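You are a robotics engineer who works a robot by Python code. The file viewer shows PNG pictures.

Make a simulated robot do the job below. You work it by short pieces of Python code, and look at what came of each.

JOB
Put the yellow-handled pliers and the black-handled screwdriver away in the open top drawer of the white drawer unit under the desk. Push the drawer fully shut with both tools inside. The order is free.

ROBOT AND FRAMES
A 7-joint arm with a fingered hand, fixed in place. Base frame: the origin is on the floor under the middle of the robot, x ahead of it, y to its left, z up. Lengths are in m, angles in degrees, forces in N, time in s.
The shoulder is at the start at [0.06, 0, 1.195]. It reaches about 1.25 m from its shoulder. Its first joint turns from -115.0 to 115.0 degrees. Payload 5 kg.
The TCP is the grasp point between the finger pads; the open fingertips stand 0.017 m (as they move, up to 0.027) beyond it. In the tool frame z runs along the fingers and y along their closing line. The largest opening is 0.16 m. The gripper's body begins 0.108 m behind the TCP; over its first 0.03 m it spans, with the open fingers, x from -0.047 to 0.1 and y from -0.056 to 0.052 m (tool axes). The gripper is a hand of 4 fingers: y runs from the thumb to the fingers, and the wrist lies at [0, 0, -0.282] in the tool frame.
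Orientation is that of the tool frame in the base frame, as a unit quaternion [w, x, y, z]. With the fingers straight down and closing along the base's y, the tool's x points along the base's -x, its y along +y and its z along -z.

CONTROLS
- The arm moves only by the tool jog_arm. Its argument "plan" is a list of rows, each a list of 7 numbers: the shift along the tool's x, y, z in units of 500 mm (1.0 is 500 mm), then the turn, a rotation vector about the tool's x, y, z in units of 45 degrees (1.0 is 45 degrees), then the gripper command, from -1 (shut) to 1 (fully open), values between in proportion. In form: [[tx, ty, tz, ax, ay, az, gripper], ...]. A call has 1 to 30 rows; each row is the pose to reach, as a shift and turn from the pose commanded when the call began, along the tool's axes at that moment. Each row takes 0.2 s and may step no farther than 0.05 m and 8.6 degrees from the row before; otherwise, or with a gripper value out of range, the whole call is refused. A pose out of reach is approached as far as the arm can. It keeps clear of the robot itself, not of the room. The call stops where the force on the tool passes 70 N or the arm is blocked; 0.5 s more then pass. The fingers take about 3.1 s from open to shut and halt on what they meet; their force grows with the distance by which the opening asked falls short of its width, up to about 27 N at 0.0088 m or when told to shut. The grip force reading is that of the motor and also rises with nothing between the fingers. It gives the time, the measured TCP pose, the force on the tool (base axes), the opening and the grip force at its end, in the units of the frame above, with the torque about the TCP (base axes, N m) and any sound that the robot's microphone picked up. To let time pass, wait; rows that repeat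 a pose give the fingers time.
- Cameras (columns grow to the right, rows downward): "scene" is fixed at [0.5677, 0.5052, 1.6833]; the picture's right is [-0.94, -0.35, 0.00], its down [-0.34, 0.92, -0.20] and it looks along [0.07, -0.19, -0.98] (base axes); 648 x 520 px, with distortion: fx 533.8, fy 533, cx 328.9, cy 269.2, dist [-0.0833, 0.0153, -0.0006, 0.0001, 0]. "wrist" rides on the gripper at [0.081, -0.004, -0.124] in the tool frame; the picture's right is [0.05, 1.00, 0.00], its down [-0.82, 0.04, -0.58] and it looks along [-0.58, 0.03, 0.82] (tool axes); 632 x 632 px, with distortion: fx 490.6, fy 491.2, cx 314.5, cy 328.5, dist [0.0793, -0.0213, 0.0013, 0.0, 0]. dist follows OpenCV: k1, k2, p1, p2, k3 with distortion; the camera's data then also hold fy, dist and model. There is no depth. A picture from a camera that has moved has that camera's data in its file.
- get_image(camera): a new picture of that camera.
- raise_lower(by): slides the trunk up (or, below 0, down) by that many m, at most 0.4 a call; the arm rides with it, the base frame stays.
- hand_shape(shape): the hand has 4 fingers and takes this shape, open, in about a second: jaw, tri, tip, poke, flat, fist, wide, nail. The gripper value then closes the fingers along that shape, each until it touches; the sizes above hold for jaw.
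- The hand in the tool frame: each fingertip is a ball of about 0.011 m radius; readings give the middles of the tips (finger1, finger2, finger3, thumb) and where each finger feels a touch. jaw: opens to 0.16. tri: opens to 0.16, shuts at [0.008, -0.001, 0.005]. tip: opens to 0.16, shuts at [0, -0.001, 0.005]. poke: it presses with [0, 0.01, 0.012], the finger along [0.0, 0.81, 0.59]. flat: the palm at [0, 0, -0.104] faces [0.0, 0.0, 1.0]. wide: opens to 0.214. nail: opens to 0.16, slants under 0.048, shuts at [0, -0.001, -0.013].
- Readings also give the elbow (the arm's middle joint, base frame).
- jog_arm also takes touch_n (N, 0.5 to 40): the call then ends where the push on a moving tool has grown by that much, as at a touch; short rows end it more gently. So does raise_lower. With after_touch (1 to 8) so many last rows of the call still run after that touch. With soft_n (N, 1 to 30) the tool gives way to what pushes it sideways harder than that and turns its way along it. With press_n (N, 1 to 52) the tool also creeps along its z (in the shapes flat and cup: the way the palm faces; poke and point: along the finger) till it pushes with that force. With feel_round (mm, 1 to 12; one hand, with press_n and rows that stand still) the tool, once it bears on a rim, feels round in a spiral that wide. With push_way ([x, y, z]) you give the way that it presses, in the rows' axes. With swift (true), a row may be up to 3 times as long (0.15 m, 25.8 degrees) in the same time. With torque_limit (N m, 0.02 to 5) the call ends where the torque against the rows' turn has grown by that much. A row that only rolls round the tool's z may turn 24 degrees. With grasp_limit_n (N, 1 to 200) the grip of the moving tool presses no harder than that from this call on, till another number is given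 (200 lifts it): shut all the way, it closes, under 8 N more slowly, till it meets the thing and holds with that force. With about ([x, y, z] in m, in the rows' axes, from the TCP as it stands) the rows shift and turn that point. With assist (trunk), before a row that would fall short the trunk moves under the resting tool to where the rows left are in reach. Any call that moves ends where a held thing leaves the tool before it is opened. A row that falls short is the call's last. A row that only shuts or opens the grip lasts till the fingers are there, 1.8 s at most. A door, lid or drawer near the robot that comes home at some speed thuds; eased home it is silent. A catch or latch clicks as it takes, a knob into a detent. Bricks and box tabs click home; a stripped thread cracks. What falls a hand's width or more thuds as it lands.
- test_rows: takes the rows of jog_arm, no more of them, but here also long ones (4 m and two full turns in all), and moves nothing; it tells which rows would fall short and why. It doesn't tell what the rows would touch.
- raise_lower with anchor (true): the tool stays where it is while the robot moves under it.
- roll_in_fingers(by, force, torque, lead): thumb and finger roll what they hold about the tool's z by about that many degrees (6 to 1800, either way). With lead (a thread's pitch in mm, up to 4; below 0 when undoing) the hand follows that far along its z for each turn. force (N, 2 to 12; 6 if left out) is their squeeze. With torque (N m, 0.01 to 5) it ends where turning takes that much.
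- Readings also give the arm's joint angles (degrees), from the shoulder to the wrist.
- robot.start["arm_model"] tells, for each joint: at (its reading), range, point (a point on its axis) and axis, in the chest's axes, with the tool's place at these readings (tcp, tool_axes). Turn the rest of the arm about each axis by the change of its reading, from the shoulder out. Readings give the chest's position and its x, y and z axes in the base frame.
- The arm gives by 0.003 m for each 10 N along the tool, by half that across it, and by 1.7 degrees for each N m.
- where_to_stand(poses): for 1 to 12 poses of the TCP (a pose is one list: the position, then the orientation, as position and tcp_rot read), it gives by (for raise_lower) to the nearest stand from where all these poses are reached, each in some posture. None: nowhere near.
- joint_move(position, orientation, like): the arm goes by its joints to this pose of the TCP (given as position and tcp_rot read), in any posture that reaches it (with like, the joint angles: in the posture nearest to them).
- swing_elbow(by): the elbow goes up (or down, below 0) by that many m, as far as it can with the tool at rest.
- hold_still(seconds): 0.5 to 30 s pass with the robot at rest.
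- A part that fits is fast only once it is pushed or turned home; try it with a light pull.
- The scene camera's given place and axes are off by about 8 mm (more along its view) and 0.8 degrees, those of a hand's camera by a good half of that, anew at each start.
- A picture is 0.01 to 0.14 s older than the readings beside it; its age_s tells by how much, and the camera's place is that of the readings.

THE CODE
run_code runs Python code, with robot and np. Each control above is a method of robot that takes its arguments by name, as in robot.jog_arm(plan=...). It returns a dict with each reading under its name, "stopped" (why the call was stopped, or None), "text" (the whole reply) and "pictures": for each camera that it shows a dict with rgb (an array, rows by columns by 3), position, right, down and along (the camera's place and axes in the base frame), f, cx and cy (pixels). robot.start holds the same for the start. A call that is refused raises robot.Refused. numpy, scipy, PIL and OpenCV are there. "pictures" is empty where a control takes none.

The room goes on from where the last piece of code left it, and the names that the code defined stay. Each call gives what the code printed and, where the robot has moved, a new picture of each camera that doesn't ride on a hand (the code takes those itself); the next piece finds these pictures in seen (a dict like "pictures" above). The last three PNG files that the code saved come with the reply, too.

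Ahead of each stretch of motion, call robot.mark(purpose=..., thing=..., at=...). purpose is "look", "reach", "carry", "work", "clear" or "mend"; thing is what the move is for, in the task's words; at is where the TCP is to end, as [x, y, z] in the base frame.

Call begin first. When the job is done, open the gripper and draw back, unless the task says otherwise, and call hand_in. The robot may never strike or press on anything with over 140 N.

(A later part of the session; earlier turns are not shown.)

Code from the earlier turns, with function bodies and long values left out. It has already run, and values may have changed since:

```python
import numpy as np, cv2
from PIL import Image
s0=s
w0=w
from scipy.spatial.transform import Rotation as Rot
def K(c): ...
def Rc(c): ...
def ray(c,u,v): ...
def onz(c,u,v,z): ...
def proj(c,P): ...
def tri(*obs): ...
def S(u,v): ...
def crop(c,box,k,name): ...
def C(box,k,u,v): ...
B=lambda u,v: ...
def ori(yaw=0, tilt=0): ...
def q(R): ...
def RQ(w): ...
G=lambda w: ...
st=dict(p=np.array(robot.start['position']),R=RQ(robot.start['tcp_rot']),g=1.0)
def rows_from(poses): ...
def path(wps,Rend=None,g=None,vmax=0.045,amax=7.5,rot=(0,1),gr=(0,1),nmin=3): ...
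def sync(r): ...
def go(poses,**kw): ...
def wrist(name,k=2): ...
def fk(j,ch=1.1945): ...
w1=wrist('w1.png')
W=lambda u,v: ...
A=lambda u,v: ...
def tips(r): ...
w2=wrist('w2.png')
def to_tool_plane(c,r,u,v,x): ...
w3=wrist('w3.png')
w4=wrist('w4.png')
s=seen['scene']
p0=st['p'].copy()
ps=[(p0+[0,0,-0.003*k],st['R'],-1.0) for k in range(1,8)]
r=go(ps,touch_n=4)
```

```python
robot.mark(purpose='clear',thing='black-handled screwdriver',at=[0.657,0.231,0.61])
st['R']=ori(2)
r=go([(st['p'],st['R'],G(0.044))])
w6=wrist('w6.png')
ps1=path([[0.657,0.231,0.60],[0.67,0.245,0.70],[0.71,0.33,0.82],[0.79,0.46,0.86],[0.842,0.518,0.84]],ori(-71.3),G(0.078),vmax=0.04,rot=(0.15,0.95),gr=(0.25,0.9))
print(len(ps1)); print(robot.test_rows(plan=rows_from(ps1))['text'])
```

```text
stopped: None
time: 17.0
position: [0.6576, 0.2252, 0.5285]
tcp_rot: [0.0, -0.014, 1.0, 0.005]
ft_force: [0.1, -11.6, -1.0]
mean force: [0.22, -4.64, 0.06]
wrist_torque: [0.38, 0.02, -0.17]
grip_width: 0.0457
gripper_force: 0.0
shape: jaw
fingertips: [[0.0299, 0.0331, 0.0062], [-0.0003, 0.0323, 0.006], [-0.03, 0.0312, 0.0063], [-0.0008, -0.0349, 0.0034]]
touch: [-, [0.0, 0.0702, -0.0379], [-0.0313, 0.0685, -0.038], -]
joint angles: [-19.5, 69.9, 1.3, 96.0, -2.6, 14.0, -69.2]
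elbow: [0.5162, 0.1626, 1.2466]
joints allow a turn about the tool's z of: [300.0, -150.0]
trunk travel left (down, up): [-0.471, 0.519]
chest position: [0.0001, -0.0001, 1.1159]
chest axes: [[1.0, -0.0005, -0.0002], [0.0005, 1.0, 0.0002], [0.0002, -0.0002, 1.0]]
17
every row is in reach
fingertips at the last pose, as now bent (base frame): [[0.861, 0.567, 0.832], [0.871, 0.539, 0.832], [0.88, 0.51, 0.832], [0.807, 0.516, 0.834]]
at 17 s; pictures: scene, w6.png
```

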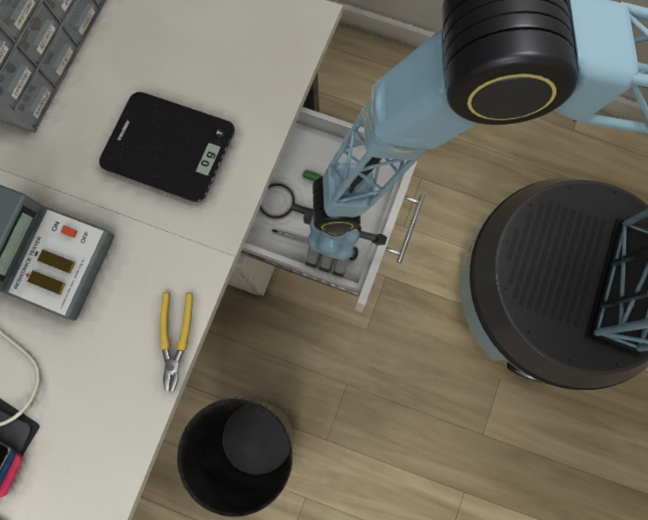

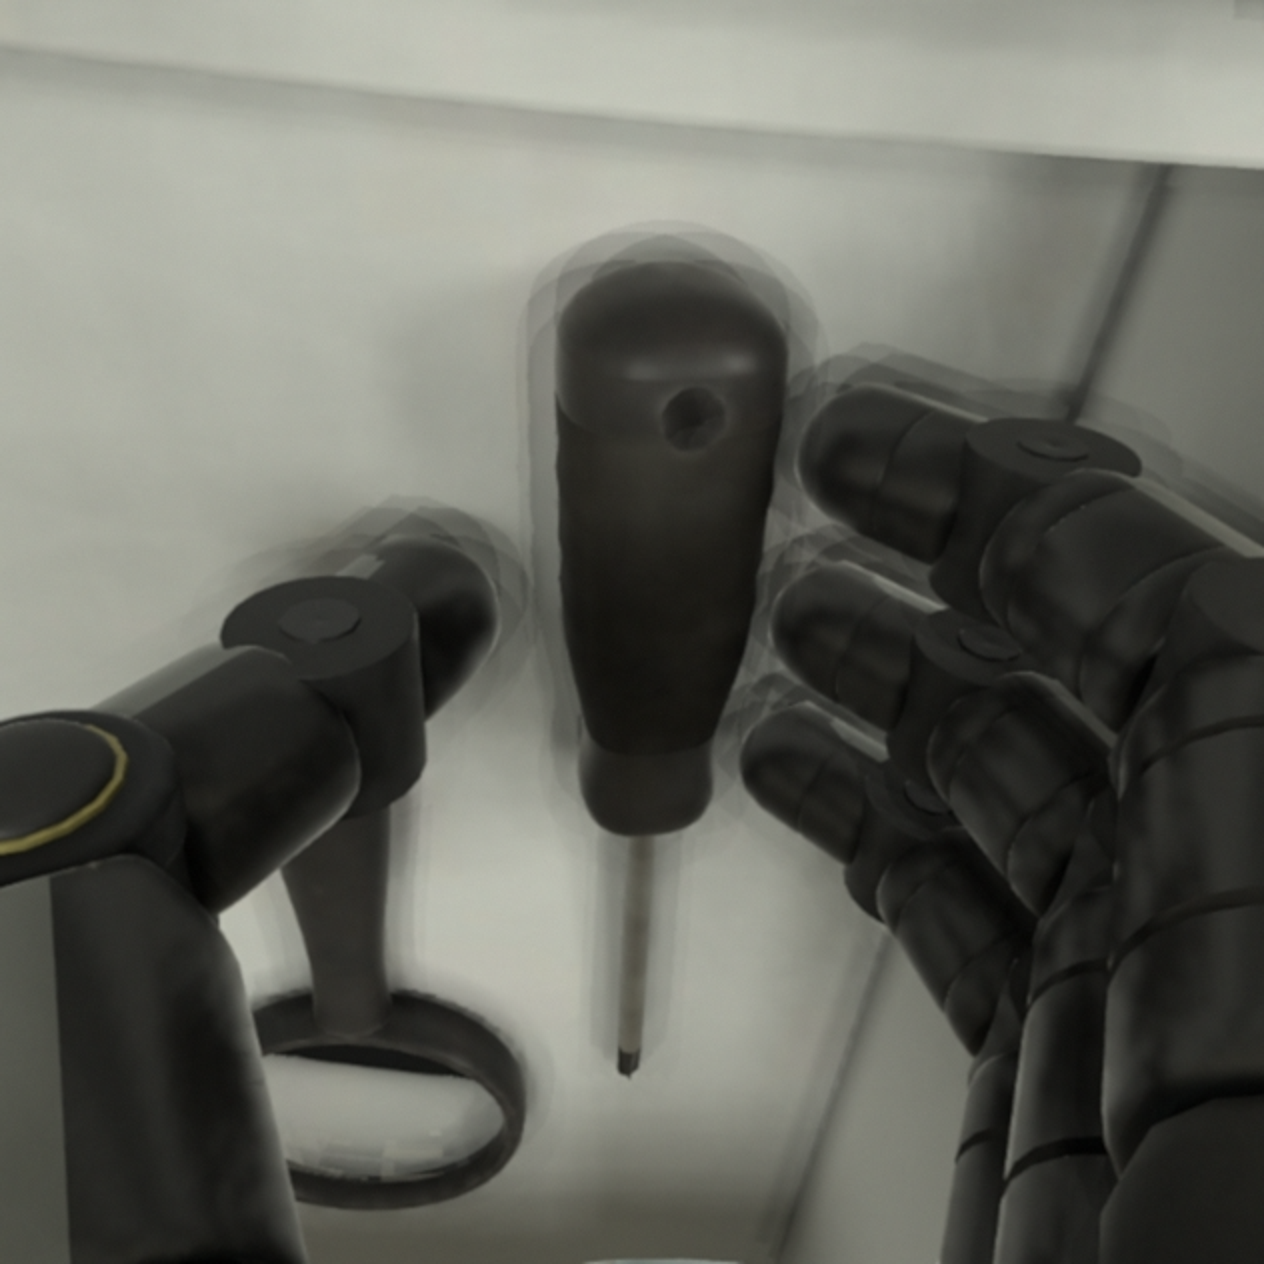

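```python
st['p']=np.array([0.6571,0.2312,0.530]); st['R']=ori(2)
robot.mark(purpose='clear',thing='black-handled screwdriver',at=[0.657,0.226,0.60])
first=[(np.array([0.657,0.2255,0.534]),ori(2),st['g']),(np.array([0.657,0.2255,0.55]),ori(2),st['g']),(np.array([0.657,0.226,0.575]),ori(2),st['g']),(np.array([0.658,0.227,0.605]),ori(2),st['g'])]
r=go(first)
if r['stopped'] is None and np.linalg.norm(r['ft_force'])<4:
    sync(r)
    robot.mark(purpose='reach',thing='yellow-handled pliers',at=[0.849,0.522,0.772])
    r=go(path([[0.67,0.245,0.70],[0.71,0.33,0.82],[0.79,0.46,0.86],[0.844,0.52,0.84]],ori(-71.3),G(0.078),vmax=0.04,rot=(0.05,0.95),gr=(0.15,0.9)))
    w7=wrist('w7.png'); r7=r
```

```text
stopped: None
time: 18.3
position: [0.6565, 0.2255, 0.6052]
tcp_rot: [0.001, -0.017, 1.0, 0.001]
ft_force: [0.4, 0.3, -1.1]
wrist_torque: [-0.01, 0.0, -0.01]
grip_width: 0.0458
gripper_force: 0.1
shape: jaw
fingertips: [[0.0299, 0.0331, 0.0062], [-0.0003, 0.0323, 0.006], [-0.03, 0.0312, 0.0063], [-0.0008, -0.0349, 0.0034]]
joint angles: [-19.6, 61.6, 1.3, 101.2, -3.4, 17.0, -68.4]
elbow: [0.4943, 0.1544, 1.3145]
joints allow a turn about the tool's z of: [300.0, -150.0]
trunk travel left (down, up): [-0.471, 0.519]
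chest position: [0.0003, 0.0004, 1.1158]
chest axes: [[1.0, 0.0, -0.0004], [0.0, 1.0, -0.0003], [0.0004, 0.0003, 1.0]]
stopped: None
time: 21.8
position: [0.8456, 0.5211, 0.8374]
tcp_rot: [0.001, 0.583, 0.812, -0.004]
ft_force: [0.3, -0.8, 1.0]
wrist_torque: [0.03, 0.02, -0.02]
grip_width: 0.0771
gripper_force: 0.0
shape: jaw
fingertips: [[0.0296, 0.0489, 0.0058], [0.0, 0.0481, 0.0058], [-0.0295, 0.0485, 0.0058], [0.0005, -0.0521, 0.0049]]
joint angles: [-38.1, 74.3, -16.6, 33.5, 16.4, 73.9, 10.1]
elbow: [0.4534, 0.2963, 1.2136]
joints allow a turn about the tool's z of: [170.0, -190.0]
trunk travel left (down, up): [-0.471, 0.519]
chest position: [-0.0002, 0.0011, 1.1148]
chest axes: [[1.0, 0.0001, -0.0002], [-0.0001, 1.0, -0.0004], [0.0002, 0.0004, 1.0]]
at 22 s; pictures: scene, w7.png
```

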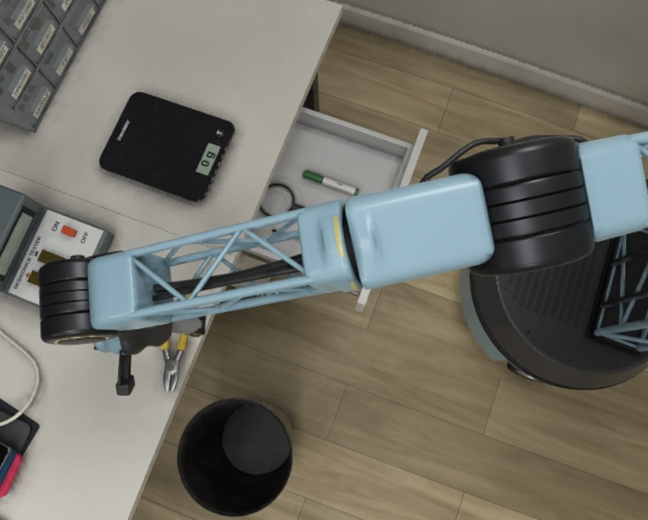

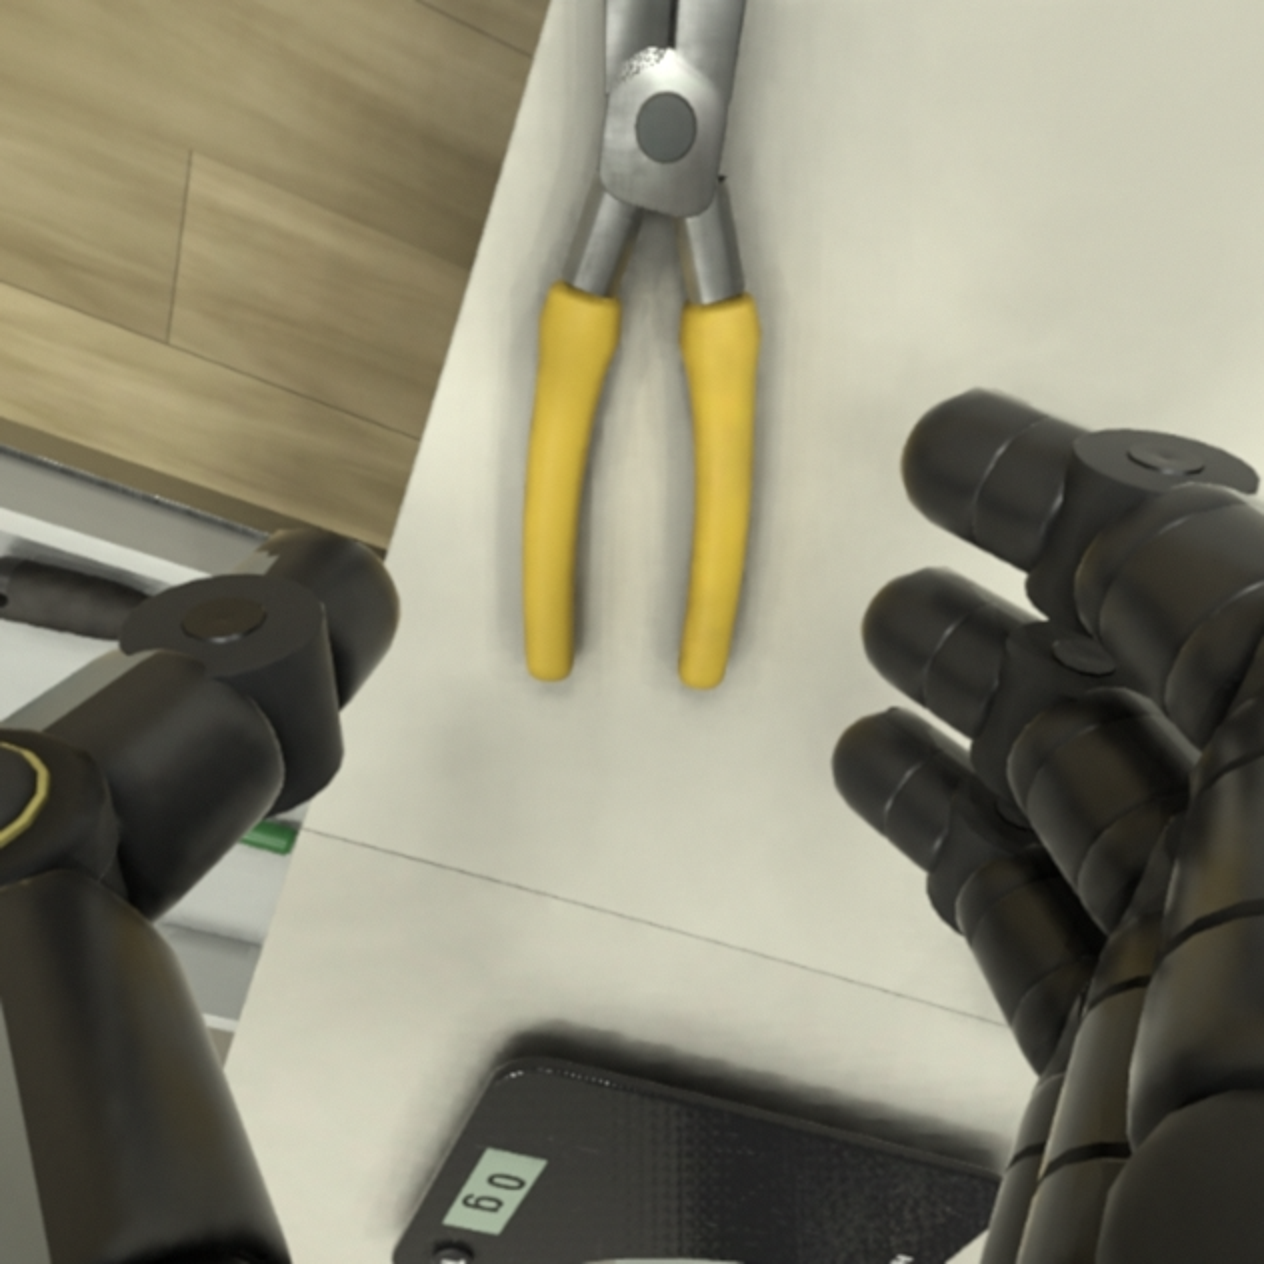

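```python
print('cmd',st['p'])
print('seam',tri((w1,*W(757,365)),(w7,*W(301,828))))
D=lambda u,v:C((130,280),10,u,v)
print('pivot',tri((s0,*D(410,875)),(w7,*W(666,127))))
Rt=ori(-71.3)
for z in (0.76,0.765):
  print(z)
  for n,(u,v) in dict(piv=(666,127),L1=(540,325),R1=(759,335),L2=(533,410),R2=(754,420),L3=(525,500),R3=(750,510),L4=(524,600),R4=(738,610),eL=(549,678),eR=(702,686),Lin=(582,500),Rin=(696,510)).items():
    P=onz(w7,*W(u,v),z); print(n,P,Rt.inv().apply(P-np.array([0.8486,0.5218,z]))[:2])
print('edge',onz(w7,*W(549,0),.755),onz(w7,*W(387,550),.755))
```

```text
cmd [0.844 0.52  0.84 ]
seam (array([0.8038, 0.3612, 0.7525]), [np.float64(0.0016631975804872693), np.float64(0.001663197580487508)])
pivot (array([0.8286, 0.5779, 0.7711]), [np.float64(0.002410252321144148), np.float64(0.0024102523211441836)])
0.76
piv [0.8311 0.5749 0.76  ] [0.0559 0.0004]
L1 [0.8208 0.533  0.76  ] [ 0.0195 -0.0227]
R1 [0.8634 0.5478 0.76  ] [0.0199 0.0223]
L2 [0.8251 0.5154 0.76  ] [ 0.0015 -0.0243]
R2 [0.8704 0.531  0.76  ] [0.0018 0.0236]
L3 [0.8301 0.4944 0.76  ] [-0.02   -0.0263]
R3 [0.8791 0.5112 0.76  ] [-0.0198  0.0255]
L4 [0.8382 0.4686 0.76  ] [-0.0471 -0.0269]
R4 [0.8882 0.4855 0.76  ] [-0.0471  0.0259]
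eL [0.8517 0.4482 0.76  ] [-0.0707 -0.0207]
eR [0.8896 0.4607 0.76  ] [-0.071   0.0192]
Lin [0.8422 0.4993 0.76  ] [-0.0193 -0.0133]
Rin [0.8675 0.5067 0.76  ] [-0.0204  0.013 ]
0.765
piv [0.8307 0.5754 0.765 ] [0.0565 0.0003]
L1 [0.8207 0.5346 0.765 ] [ 0.0211 -0.0223]
R1 [0.8622 0.549  0.765 ] [0.0214 0.0216]
L2 [0.8249 0.5174 0.765 ] [ 0.0034 -0.0239]
R2 [0.8691 0.5327 0.765 ] [0.0037 0.0229]
L3 [0.8297 0.4969 0.765 ] [-0.0175 -0.0258]
R3 [0.8775 0.5134 0.765 ] [-0.0173  0.0247]
L4 [0.8377 0.4717 0.765 ] [-0.0439 -0.0264]
R4 [0.8865 0.4882 0.765 ] [-0.0439  0.0251]
eL [0.8508 0.4519 0.765 ] [-0.0669 -0.0203]
eR [0.8878 0.464  0.765 ] [-0.0673  0.0186]
Lin [0.8416 0.5017 0.765 ] [-0.0168 -0.0131]
Rin [0.8662 0.5089 0.765 ] [-0.0179  0.0126]
edge [0.8051 0.5842 0.755 ] [0.8036 0.4666 0.755 ]
at 22 s; pictures: none, as the robot has not moved
```

```python
Rp=ori(-71.6)*Rot.from_euler('x',-1.0,degrees=True)
print('thumb z, finger z',Rp.apply([0,-0.04,0])[2],Rp.apply([0,0.04,0])[2])
Pg=np.array([0.8486,0.5218,0])+ori(-71.3).apply([-0.002,0.0005,0])-[0.001,0.0005,0]
print(Pg)
robot.mark(purpose='reach',thing='yellow-handled pliers',at=[float(Pg[0]),float(Pg[1]),0.771])
ps=path([[Pg[0],Pg[1],0.782]],Rp,G(0.066),vmax=0.022)
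print(robot.test_rows(plan=rows_from(ps+[(np.array([Pg[0],Pg[1],0.765]),Rp,0)]))['text'])
assert Rp.apply([0,-0.04,0])[2]<0
r=go(ps)
if r['stopped'] is None and r['ft_force'][2]<3:
    r=go([(np.array([Pg[0],Pg[1],z]),Rp,st['g']) for z in np.arange(0.779,0.762,-0.003)],touch_n=3)
w8=wrist('w8.png'); r8=r
```

```text
thumb z, finger z -0.0006980962574913405 0.0006980962574913405
[0.8487 0.5196 0.    ]
every row is in reach
fingertips at the last pose, as now bent (base frame): [[0.888, 0.565, 0.758], [0.897, 0.537, 0.758], [0.907, 0.508, 0.758], [0.801, 0.505, 0.759]]
stopped: None
time: 23.2
position: [0.8502, 0.5209, 0.7788]
tcp_rot: [0.006, 0.583, 0.812, 0.004]
ft_force: [0.8, -1.2, -0.2]
wrist_torque: [0.0, -0.01, -0.04]
grip_width: 0.0663
gripper_force: 0.0
shape: jaw
fingertips: [[0.0298, 0.0445, 0.0067], [0.0006, 0.0446, 0.0052], [-0.0294, 0.0439, 0.0057], [0.0004, -0.045, 0.0041]]
joint angles: [-37.8, 78.2, -16.0, 32.8, 16.2, 69.6, 10.2]
elbow: [0.4588, 0.2956, 1.176]
joints allow a turn about the tool's z of: [170.0, -190.0]
trunk travel left (down, up): [-0.471, 0.519]
chest position: [-0.0003, 0.001, 1.1148]
chest axes: [[1.0, 0.0, -0.0001], [0.0, 1.0, -0.0003], [0.0001, 0.0003, 1.0]]
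stopped: stopped in row 6: the force on the tool changed by as much as was asked; the commanded pose now lies on the row's line, as far along as the tool got
time: 24.9
position: [0.8508, 0.522, 0.7684]
tcp_rot: [0.006, 0.583, 0.813, 0.004]
ft_force: [0.5, -0.7, 1.7]
wrist_torque: [0.0, 0.08, -0.01]
grip_width: 0.0662
gripper_force: 0.1
shape: jaw
fingertips: [[0.0298, 0.0445, 0.0067], [0.0006, 0.0446, 0.0052], [-0.0294, 0.0439, 0.0057], [-0.0003, -0.0466, 0.0038]]
touch: [-, -, -, [0.006, -0.0509, 0.0188]]
joint angles: [-37.7, 79.1, -15.9, 32.2, 16.2, 69.4, 10.3]
elbow: [0.4626, 0.2953, 1.1713]
joints allow a turn about the tool's z of: [170.0, -190.0]
trunk travel left (down, up): [-0.471, 0.519]
chest position: [-0.0003, 0.001, 1.1148]
chest axes: [[1.0, 0.0, -0.0001], [0.0, 1.0, -0.0003], [0.0001, 0.0003, 1.0]]
stopped in row 6: the force on the tool changed by as much as was asked; the commanded pose now lies on the row's line, as far along as the tool got
at 25 s; pictures: scene, w8.png
```

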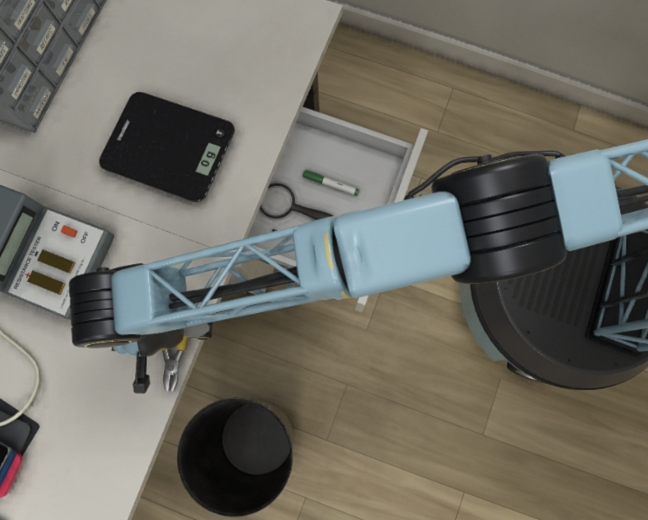

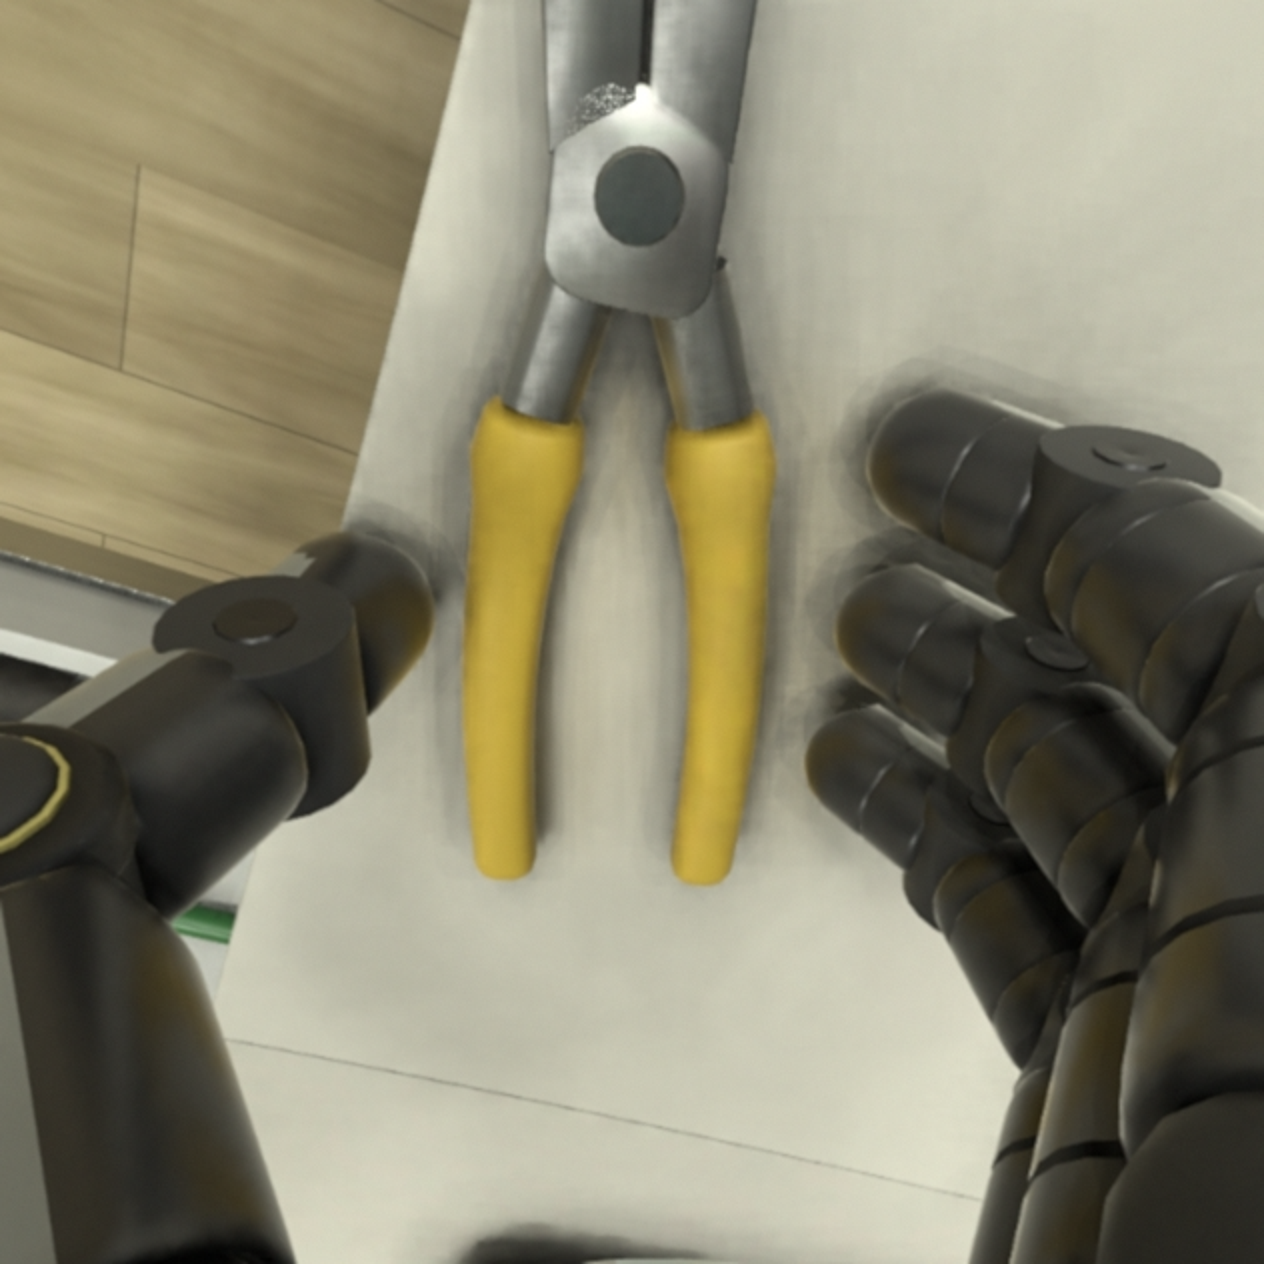

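```python
r=go([(st['p'],st['R'],-1.0)],press_n=3,grasp_limit_n=16)
w9=wrist('w9.png'); r9=r
```

```text
stopped: None
time: 26.4
position: [0.8509, 0.5223, 0.7688]
tcp_rot: [0.006, 0.584, 0.812, 0.003]
ft_force: [0.8, -0.2, 2.2]
wrist_torque: [0.01, 0.06, -0.02]
grip_width: 0.0458
gripper_force: 13.7
shape: jaw
fingertips: [[0.0302, 0.0281, 0.0069], [0.0004, 0.0321, 0.0066], [-0.0299, 0.033, 0.0063], [0.0009, -0.0394, 0.0039]]
touch: [[0.0267, 0.0198, 0.0096], -, [-0.0312, 0.0235, 0.0095], [0.0022, -0.0357, 0.0129]]
joint angles: [-37.8, 79.1, -15.9, 32.2, 16.2, 69.3, 10.4]
elbow: [0.4609, 0.2938, 1.1708]
joints allow a turn about the tool's z of: [170.0, -190.0]
trunk travel left (down, up): [-0.471, 0.519]
chest position: [-0.0004, 0.001, 1.1148]
chest axes: [[1.0, 0.0, 0.0], [0.0, 1.0, -0.0003], [0.0, 0.0003, 1.0]]
at 26 s; pictures: scene, w9.png
```

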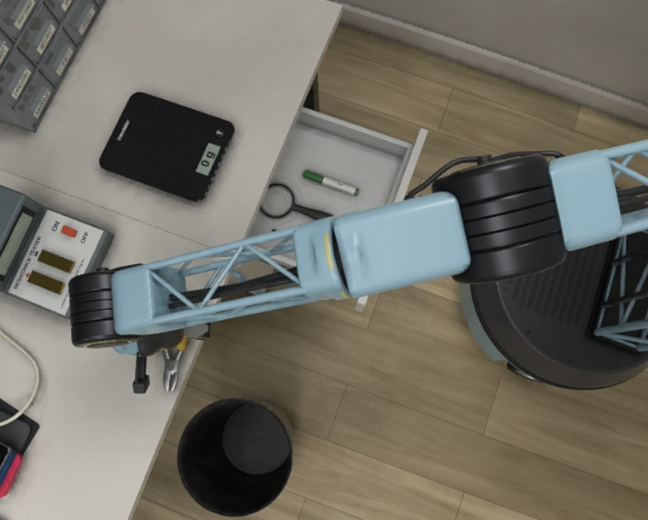

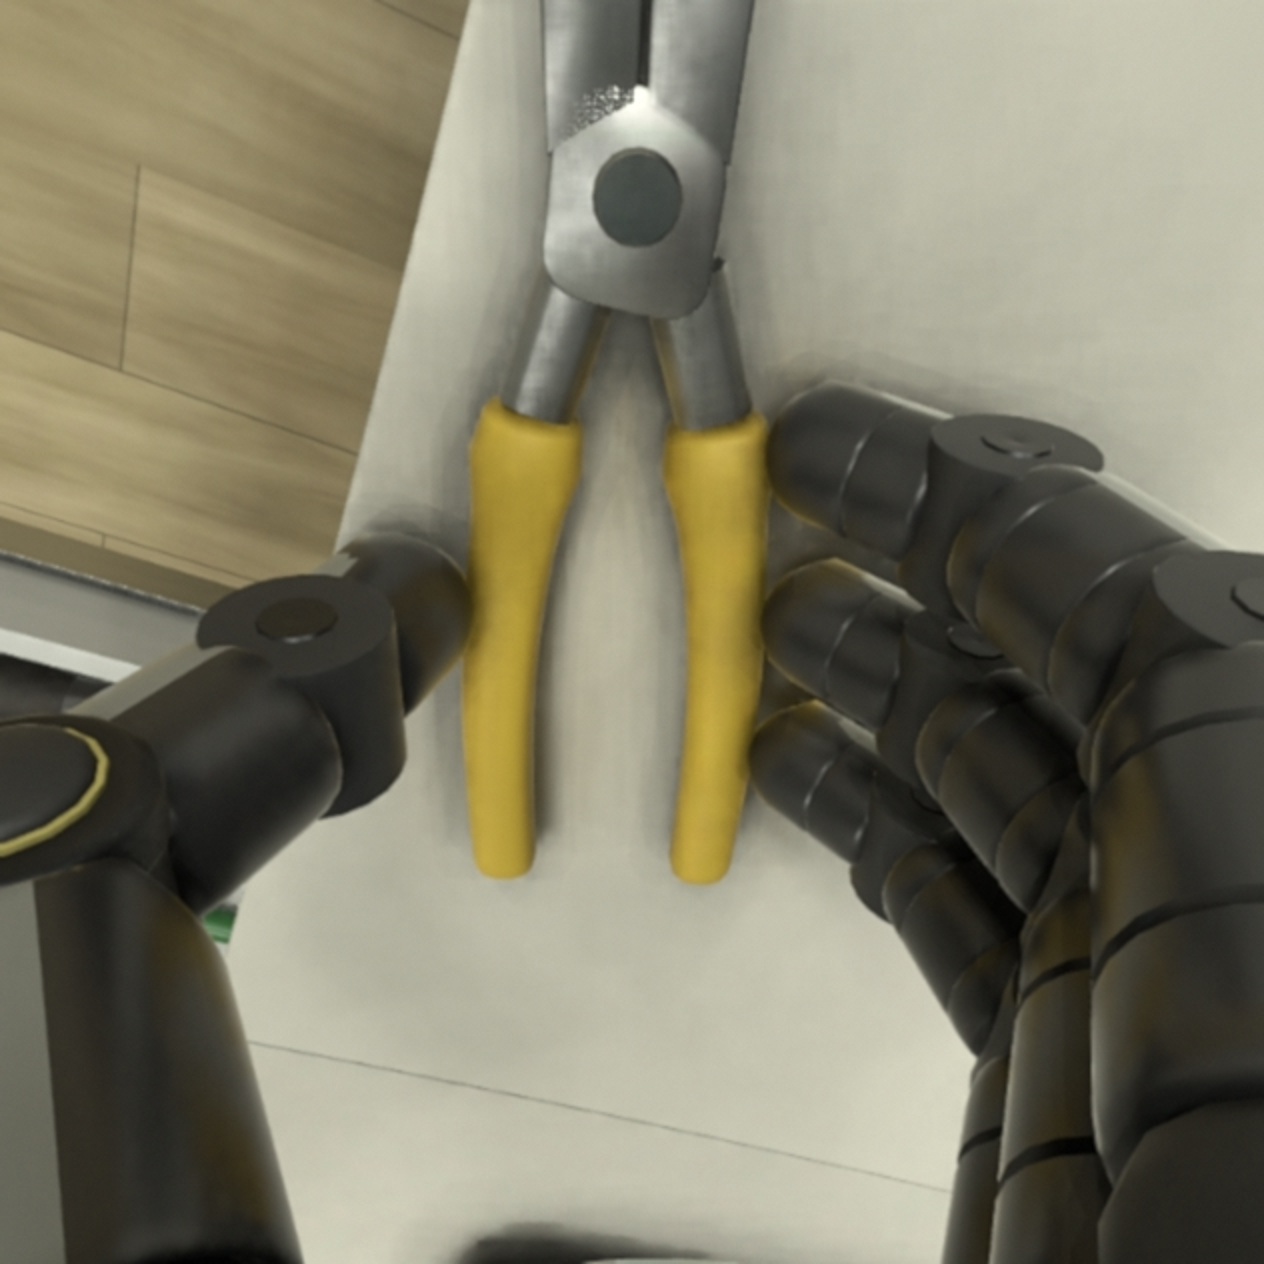

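```python
robot.mark(purpose='carry',thing='yellow-handled pliers',at=[0.70,0.045,0.53])
p0=st['p'].copy()
r=go([(p0+[0,0,dz],st['R'],-1.0) for dz in (0.004,0.010,0.018,0.026)])
w10=wrist('w10.png'); r10=r
```

```text
stopped: None
time: 27.7
position: [0.8512, 0.5205, 0.7944]
tcp_rot: [0.006, 0.584, 0.812, 0.005]
ft_force: [0.0, 1.0, -2.8]
wrist_torque: [-0.04, 0.01, 0.0]
grip_width: 0.0448
gripper_force: 15.5
shape: jaw
fingertips: [[0.0301, 0.0276, 0.006], [0.0005, 0.03, 0.006], [-0.0303, 0.0319, 0.007], [-0.0005, -0.0374, 0.0038]]
touch: [[0.0266, 0.0211, 0.0077], [-0.0004, 0.022, 0.0084], [-0.0305, 0.0244, 0.0078], [-0.0006, -0.0275, 0.0073]]
joint angles: [-37.9, 76.9, -15.9, 33.5, 15.9, 70.2, 10.2]
elbow: [0.4589, 0.2952, 1.1875]
joints allow a turn about the tool's z of: [170.0, -190.0]
trunk travel left (down, up): [-0.471, 0.519]
chest position: [-0.0, 0.0012, 1.1148]
chest axes: [[1.0, 0.0, -0.0004], [0.0, 1.0, -0.0004], [0.0004, 0.0004, 1.0]]
at 28 s; pictures: scene, w10.png
```

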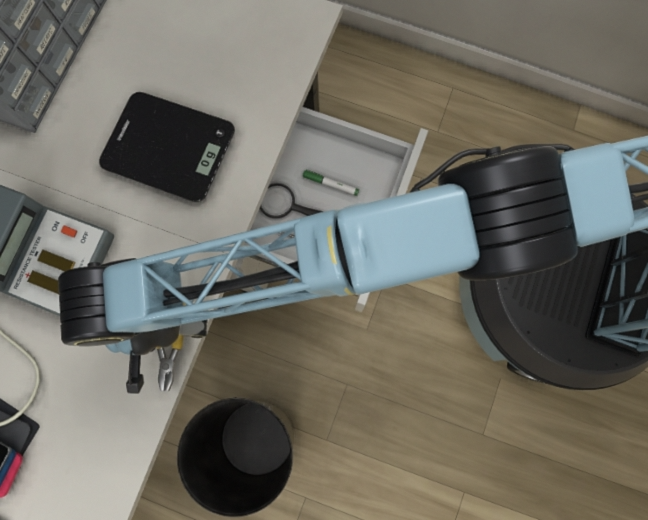

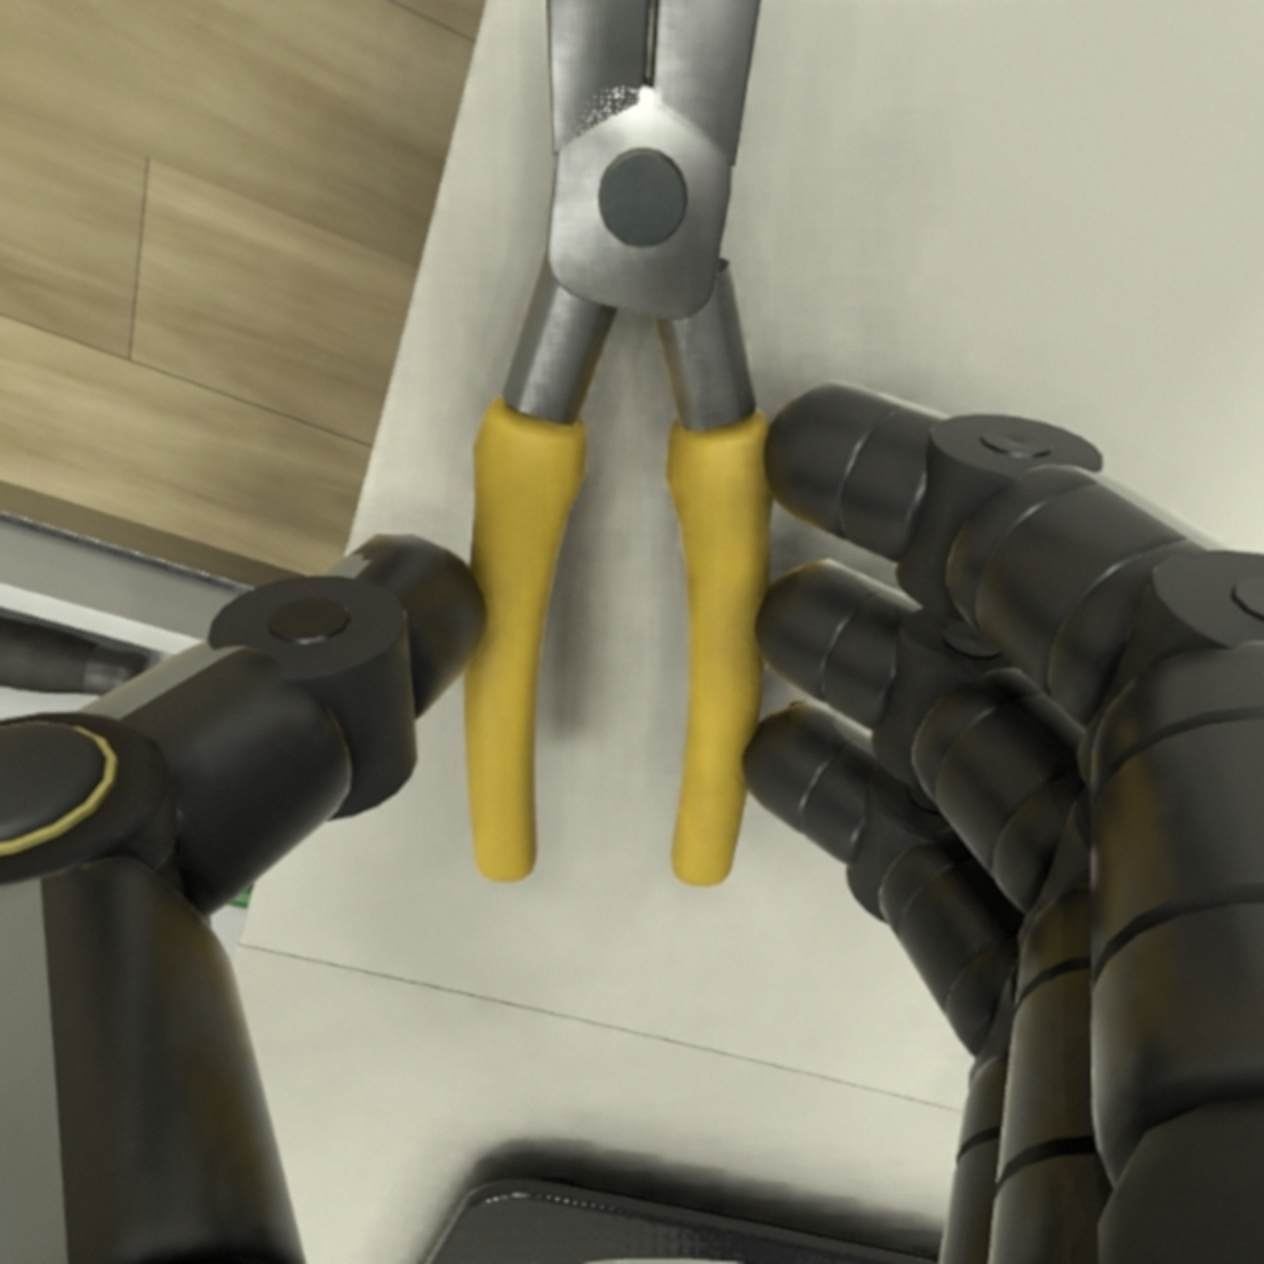

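```python
from scipy.optimize import differential_evolution
print('marker cap',tri((w0,608,187),(w7,*W(286,839)),(s0,*B(628,622))))
ZF=0.509; RIM=0.566
def seg(a,b,r,n=5): return [(*(np.array(a)+(np.array(b)-np.array(a))*t),r) for t in np.linspace(0,1,n)]
hand=[]
for x in (-.03,0,.03):
    hand+=seg((x,.038,.006),(x,.0555,-.013),.011)+seg((x,.0555,-.013),(x,.064,-.046),.0115)+seg((x,.064,-.046),(x,.04,-.10),.012)
hand+=seg((0,-.041,.004),(0,-.048,-.015),.0135)+seg((0,-.048,-.015),(0,-.065,-.048),.0145)+seg((0,-.065,-.048),(0,-.04,-.10),.015)
hand+=[(.085,0,-.125,.018),(0,0,-.16,.058),(0,0,-.22,.055),(0,0,-.282,.06)]
pl=[]
for sgn in (-1,1):
    pl+=seg((-.064,sgn*.019-.0025,.011),(-.04,sgn*.0205-.0025,.011),.006,3)+seg((-.04,sgn*.0205-.0025,.011),(.024,sgn*.015-.0025,.011),.0065,7)+seg((.03,sgn*.013-.0025,.011),(.05,sgn*.007-.0025,.011),.005,3)+seg((.05,sgn*.007-.0025,.011),(.08,sgn*.007-.0025,.011),.006,4)+seg((.08,sgn*.007-.0025,.011),(.10,sgn*.003-.0025,.012),.005,3)
hand=np.array(hand);pl=np.array(pl)
obs=np.array(seg((.661,.086,ZF+.009),(.783,.087,ZF+.009),.009,30)+seg((.688,.168,ZF+.008),(.78,.170,ZF+.007),.012,20)+[(.824+.04*np.cos(a),.171+.04*np.sin(a),ZF+.007,.007) for a in np.linspace(0,6.28,30)]+seg((.62,.23,ZF+.0155),(.695,.232,ZF+.014),.0155,15)+seg((.70,.232,ZF+.012),(.80,.237,ZF+.003),.003,20))
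boxes=[((.5,-.05,0),(1.1,-.036,RIM)),((.5,.2955,0),(1.1,.31,RIM)),((.568,-.05,0),(.584,.31,RIM)),((.552,-.08,0),(.570,.34,.60)),((.802,-.2,.725),(1.5,1,.752))]
def clear(P,rad):
    c=(np.linalg.norm(P[:,None]-obs[None,:,:3],axis=2)-rad[:,None]-obs[None,:,3]).min()
    for lo,hi in boxes:
        d=np.maximum(np.array(lo)-P,P-np.array(hi)); dd=np.linalg.norm(np.maximum(d,0),axis=1)+np.minimum(d.max(1),0)
        c=min(c,(dd-rad).min())
    return c
def pose_of(v):
    x,y,yaw,roll,pitch,h=v
    R=ori(yaw)*Rot.from_euler('xy',[roll,pitch],degrees=True)
    allp=np.vstack([hand,pl]); low=(R.apply(allp[:,:3])[:,2]-allp[:,3]).min()
    return np.array([x,y,ZF-low+h]),R
def ev(v):
    p,R=pose_of(v)
    ch=clear(p+R.apply(hand[:,:3]),hand[:,3])
    Pp=p+R.apply(pl[:,:3]); cp=clear(Pp,pl[:,3]); Pf=Pp.copy();Pf[:,2]=ZF+.006; cp=min(cp,clear(Pf,pl[:,3]))
    drop=(p+R.apply([.025,0,.011]))[2]-ZF-.006
    return ch,cp,drop
for yr in [(-45,45),(45,135),(135,225),(-135,-45)]:
  for lim in (0.002,0.008,0.014):
    f=lambda v:(lambda e:-min(e[0],e[1])+5*max(0,e[2]-lim))(ev(v))
    o=differential_evolution(f,[(.6,.76),(-.02,.28),yr,(-20,20),(-15,15),(0,.015)],maxiter=60,popsize=12,seed=1,tol=1e-4,polish=False)
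    print(yr,lim,o.x,np.round(ev(o.x),4))
```

```text
marker cap (array([0.785 , 0.0823, 0.5152]), [np.float64(0.004915755855763025), np.float64(0.005417873348379748), np.float64(0.0005170344654901614)])
(-45, 45) 0.002 [ 0.6885  0.0876 -1.8215 -0.142  -0.3952  0.    ] [ 0.0104 -0.0005  0.0005]
(-45, 45) 0.008 [ 0.6909  0.0271  7.5561  8.2969 -5.8666  0.0003] [-0.0002  0.0046  0.008 ]
(-45, 45) 0.014 [  0.7231   0.0272  14.2282  11.0285 -10.2753   0.0006] [0.0048 0.0152 0.014 ]
(45, 135) 0.002 [ 0.7291  0.0014 89.9977  0.5084 -0.2759  0.0006] [-0.0042 -0.0075  0.0012]
(45, 135) 0.008 [  0.6555   0.0393 133.7542  -1.021   -5.7847   0.0003] [-0.001  -0.0011  0.0079]
(45, 135) 0.014 [ 0.7298  0.0012 90.0913  3.8126 -1.2917  0.0041] [-0.0051 -0.0075  0.0067]
(135, 225) 0.002 [  0.6538   0.1122 171.9376   2.475   -0.9356   0.0001] [-0.0044 -0.0043  0.0019]
(135, 225) 0.008 [  0.6577   0.0342 201.0448 -12.7186  -3.8924   0.    ] [0.0007 0.0004 0.008 ]
(135, 225) 0.014 [  0.6635   0.1269 188.9254 -19.2834  -3.118    0.0009] [0.0067 0.0067 0.0139]
(-135, -45) 0.002 [  0.6528   0.0338 -81.315    2.8206  -0.4673   0.    ] [-0.0028 -0.0029  0.0019]
(-135, -45) 0.008 [  0.6545   0.0485 -50.4079 -10.5521  -0.8358   0.0002] [-0.0005 -0.0006  0.008 ]
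(-135, -45) 0.014 [  0.6647   0.0364 -46.1866 -18.2124  -8.1038   0.0016] [0.0067 0.0068 0.0138]
at 28 s; pictures: none, as the robot has not moved
```

```python
f=lambda v:(lambda e:-min(e[0],e[1]-0.004)+5*max(0,e[2]-0.015))(ev(v))
o=differential_evolution(f,[(.69,.715),(0,.06),(0,15),(0,16),(-15,0),(0,.0005)],maxiter=60,popsize=12,seed=1,tol=1e-4,polish=False)
vA=o.x; PA,RA=pose_of(vA); print(vA,ev(vA),PA,RA.as_matrix())
hov=PA+[-0.003,0.004,0.05]
ps=path([[0.84,0.49,0.825],[0.78,0.36,0.845],[0.70,0.16,0.81],[0.69,0.055,0.72],hov],RA,vmax=0.035,amax=6,rot=(0.03,0.8))
print(len(ps)); print(robot.test_rows(plan=rows_from(ps))['text'])
print([round(min(clear(p+R.apply(hand[:,:3]),hand[:,3]),clear(p+R.apply(pl[:,:3]),pl[:,3])),3) for p,R,g in ps])
robot.mark(purpose='carry',thing='yellow-handled pliers',at=[float(x) for x in PA])
r=go(ps)
w11=wrist('w11.png'); r11=r
```

```text
[  0.6933   0.0284  14.9509  10.1298 -11.4316   0.0001] (np.float64(0.005758107377668924), np.float64(0.012298899574475945), np.float64(0.014990042372865614)) [0.6933 0.0284 0.5456] [[-0.947  -0.2203  0.2339]
 [-0.2529  0.9601 -0.1196]
 [-0.1982 -0.1724 -0.9649]]
22
every row is in reach
fingertips at the last pose, as now bent (base frame): [[0.657, 0.051, 0.576], [0.685, 0.061, 0.582], [0.713, 0.07, 0.587], [0.699, -0.003, 0.595]]
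[np.float64(0.03), np.float64(0.045), np.float64(0.058), np.float64(0.065), np.float64(0.07), np.float64(0.073), np.float64(0.075), np.float64(0.075), np.float64(0.074), np.float64(0.072), np.float64(0.07), np.float64(0.066), np.float64(0.061), np.float64(0.053), np.float64(0.045), np.float64(0.038), np.float64(0.038), np.float64(0.046), np.float64(0.033), np.float64(0.023), np.float64(0.01), np.float64(0.009)]
stopped: None
time: 32.5
position: [0.6897, 0.0322, 0.5924]
tcp_rot: [0.111, -0.12, 0.984, -0.07]
ft_force: [-0.1, -0.1, -2.6]
wrist_torque: [0.03, -0.01, -0.04]
grip_width: 0.0443
gripper_force: 16.0
shape: jaw
fingertips: [[0.0303, 0.027, 0.0062], [0.0005, 0.03, 0.006], [-0.0303, 0.0319, 0.007], [-0.0005, -0.0374, 0.0038]]
touch: [[0.0262, 0.0193, 0.0077], [-0.0012, 0.0219, 0.0078], [-0.0308, 0.0242, 0.0077], [-0.0019, -0.0285, 0.0071]]
joint angles: [-16.9, 62.7, -12.3, 110.3, -22.7, -4.8, -68.8]
elbow: [0.5062, 0.127, 1.3056]
joints allow a turn about the tool's z of: [360.0, -180.0]
trunk travel left (down, up): [-0.471, 0.519]
chest position: [0.0007, 0.0004, 1.1171]
chest axes: [[1.0, 0.0, -0.0002], [0.0, 1.0, -0.0002], [0.0002, 0.0002, 1.0]]
at 32 s; pictures: scene, w11.png
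```

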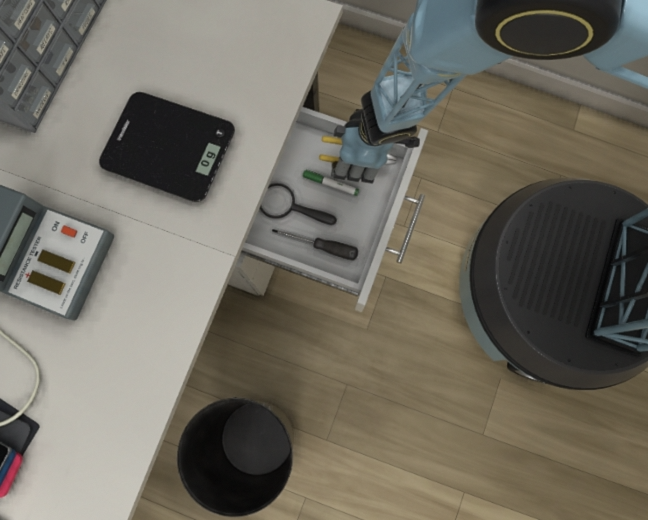

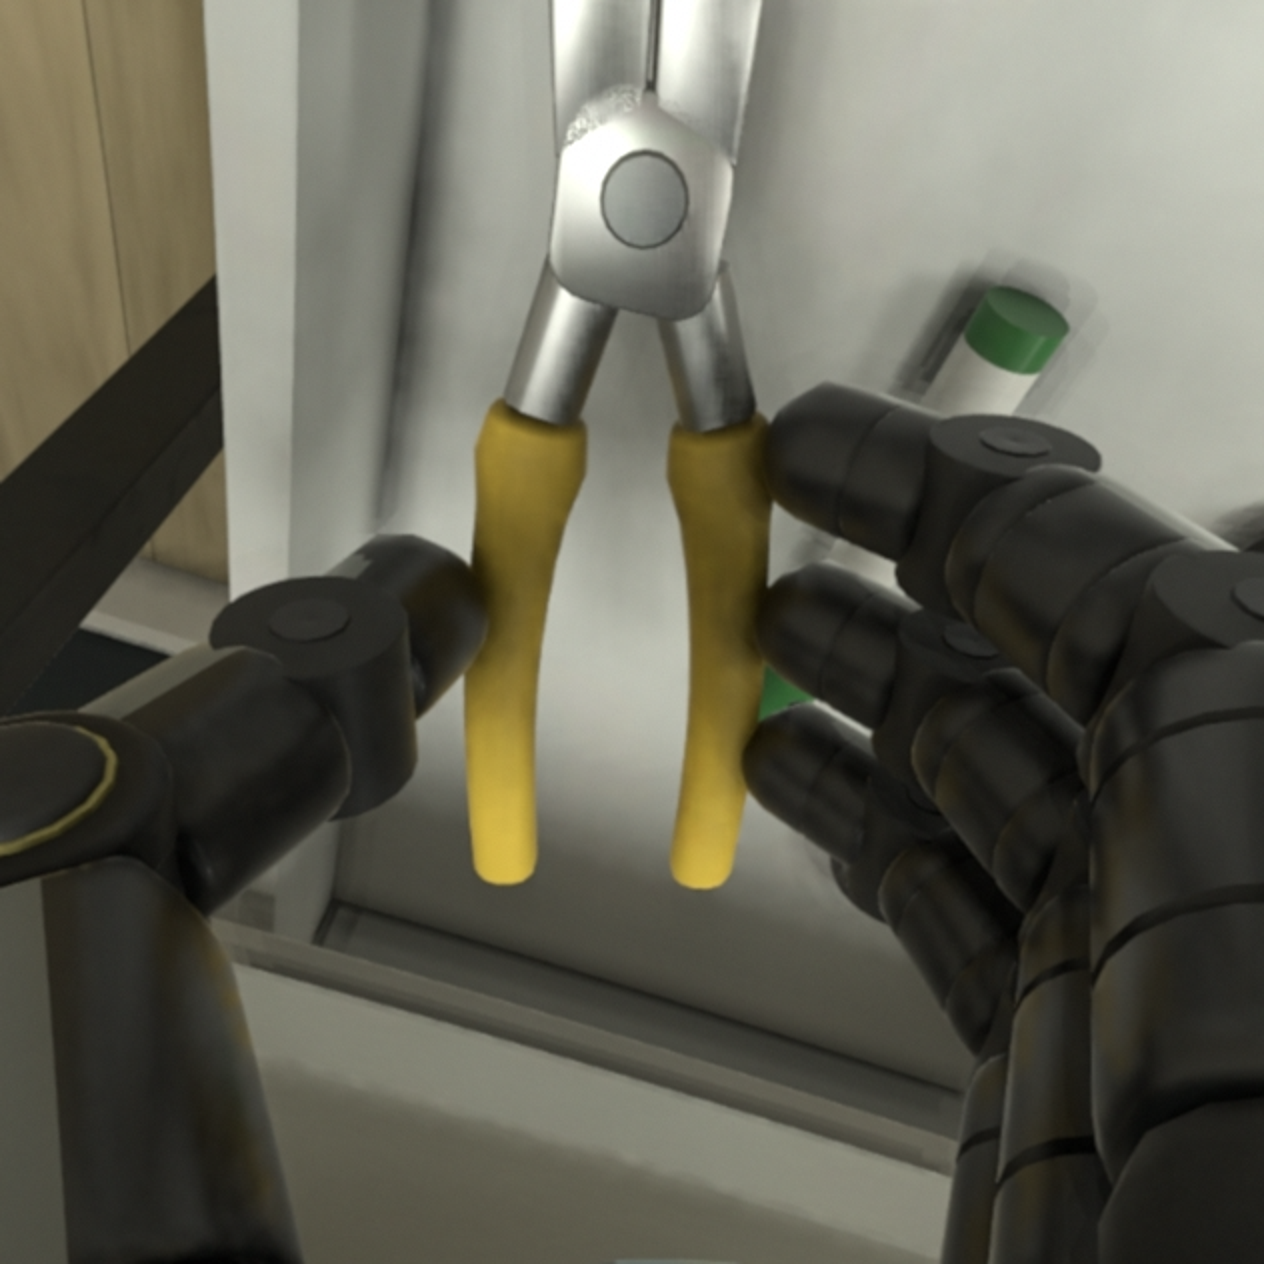

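```python
for z in (0.503,0.509): print(z,'floor edge',onz(w11,*W(433,0),z),onz(w11,*W(385,490),z),onz(w11,*W(335,903),z),'marker',onz(w11,*W(1027,310),z+.009),onz(w11,*W(975,385),z+.009),onz(w11,*W(865,560),z+.009))
for z in (0.56,0.566): print(z,'rim in',onz(w11,*W(299,0),z),onz(w11,*W(288,560),z),'out',onz(w11,*W(204,0),z),onz(w11,*W(229,560),z))
print('cab top lower edge',tri((w0,*C((332,0),4,565,1070)),(w11,*W(235,925))))
s11=seen['scene']; crop(s11,(290,90,440,220),9,'a.png')
print('head tip',PA+RA.apply([0.103,0,0.012]))
```

```text
0.503 floor edge [ 0.6507 -0.0317  0.503 ] [ 0.7625 -0.0308  0.503 ] [ 1.0011 -0.03    0.503 ] marker [0.6602 0.087  0.512 ] [0.677  0.0864 0.512 ] [0.7265 0.087  0.512 ]
0.509 floor edge [ 0.6486 -0.0301  0.509 ] [ 0.7571 -0.0292  0.509 ] [ 0.9883 -0.0284  0.509 ] marker [0.6578 0.0849 0.518 ] [0.674  0.0843 0.518 ] [0.7219 0.0849 0.518 ]
0.56 rim in [ 0.6372 -0.0329  0.56  ] [ 0.737  -0.0332  0.56  ] out [ 0.6415 -0.0449  0.56  ] [ 0.7426 -0.0452  0.56  ]
0.566 rim in [ 0.6349 -0.0305  0.566 ] [ 0.7304 -0.0308  0.566 ] out [ 0.639 -0.042  0.566] [ 0.7357 -0.0423  0.566 ]
cab top lower edge (array([ 0.8799, -0.0507,  0.5658]), [np.float64(0.013352351117479677), np.float64(0.013352351117479589)])
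head tip [0.5986 0.0009 0.5136]
at 32 s; pictures: a.png
```

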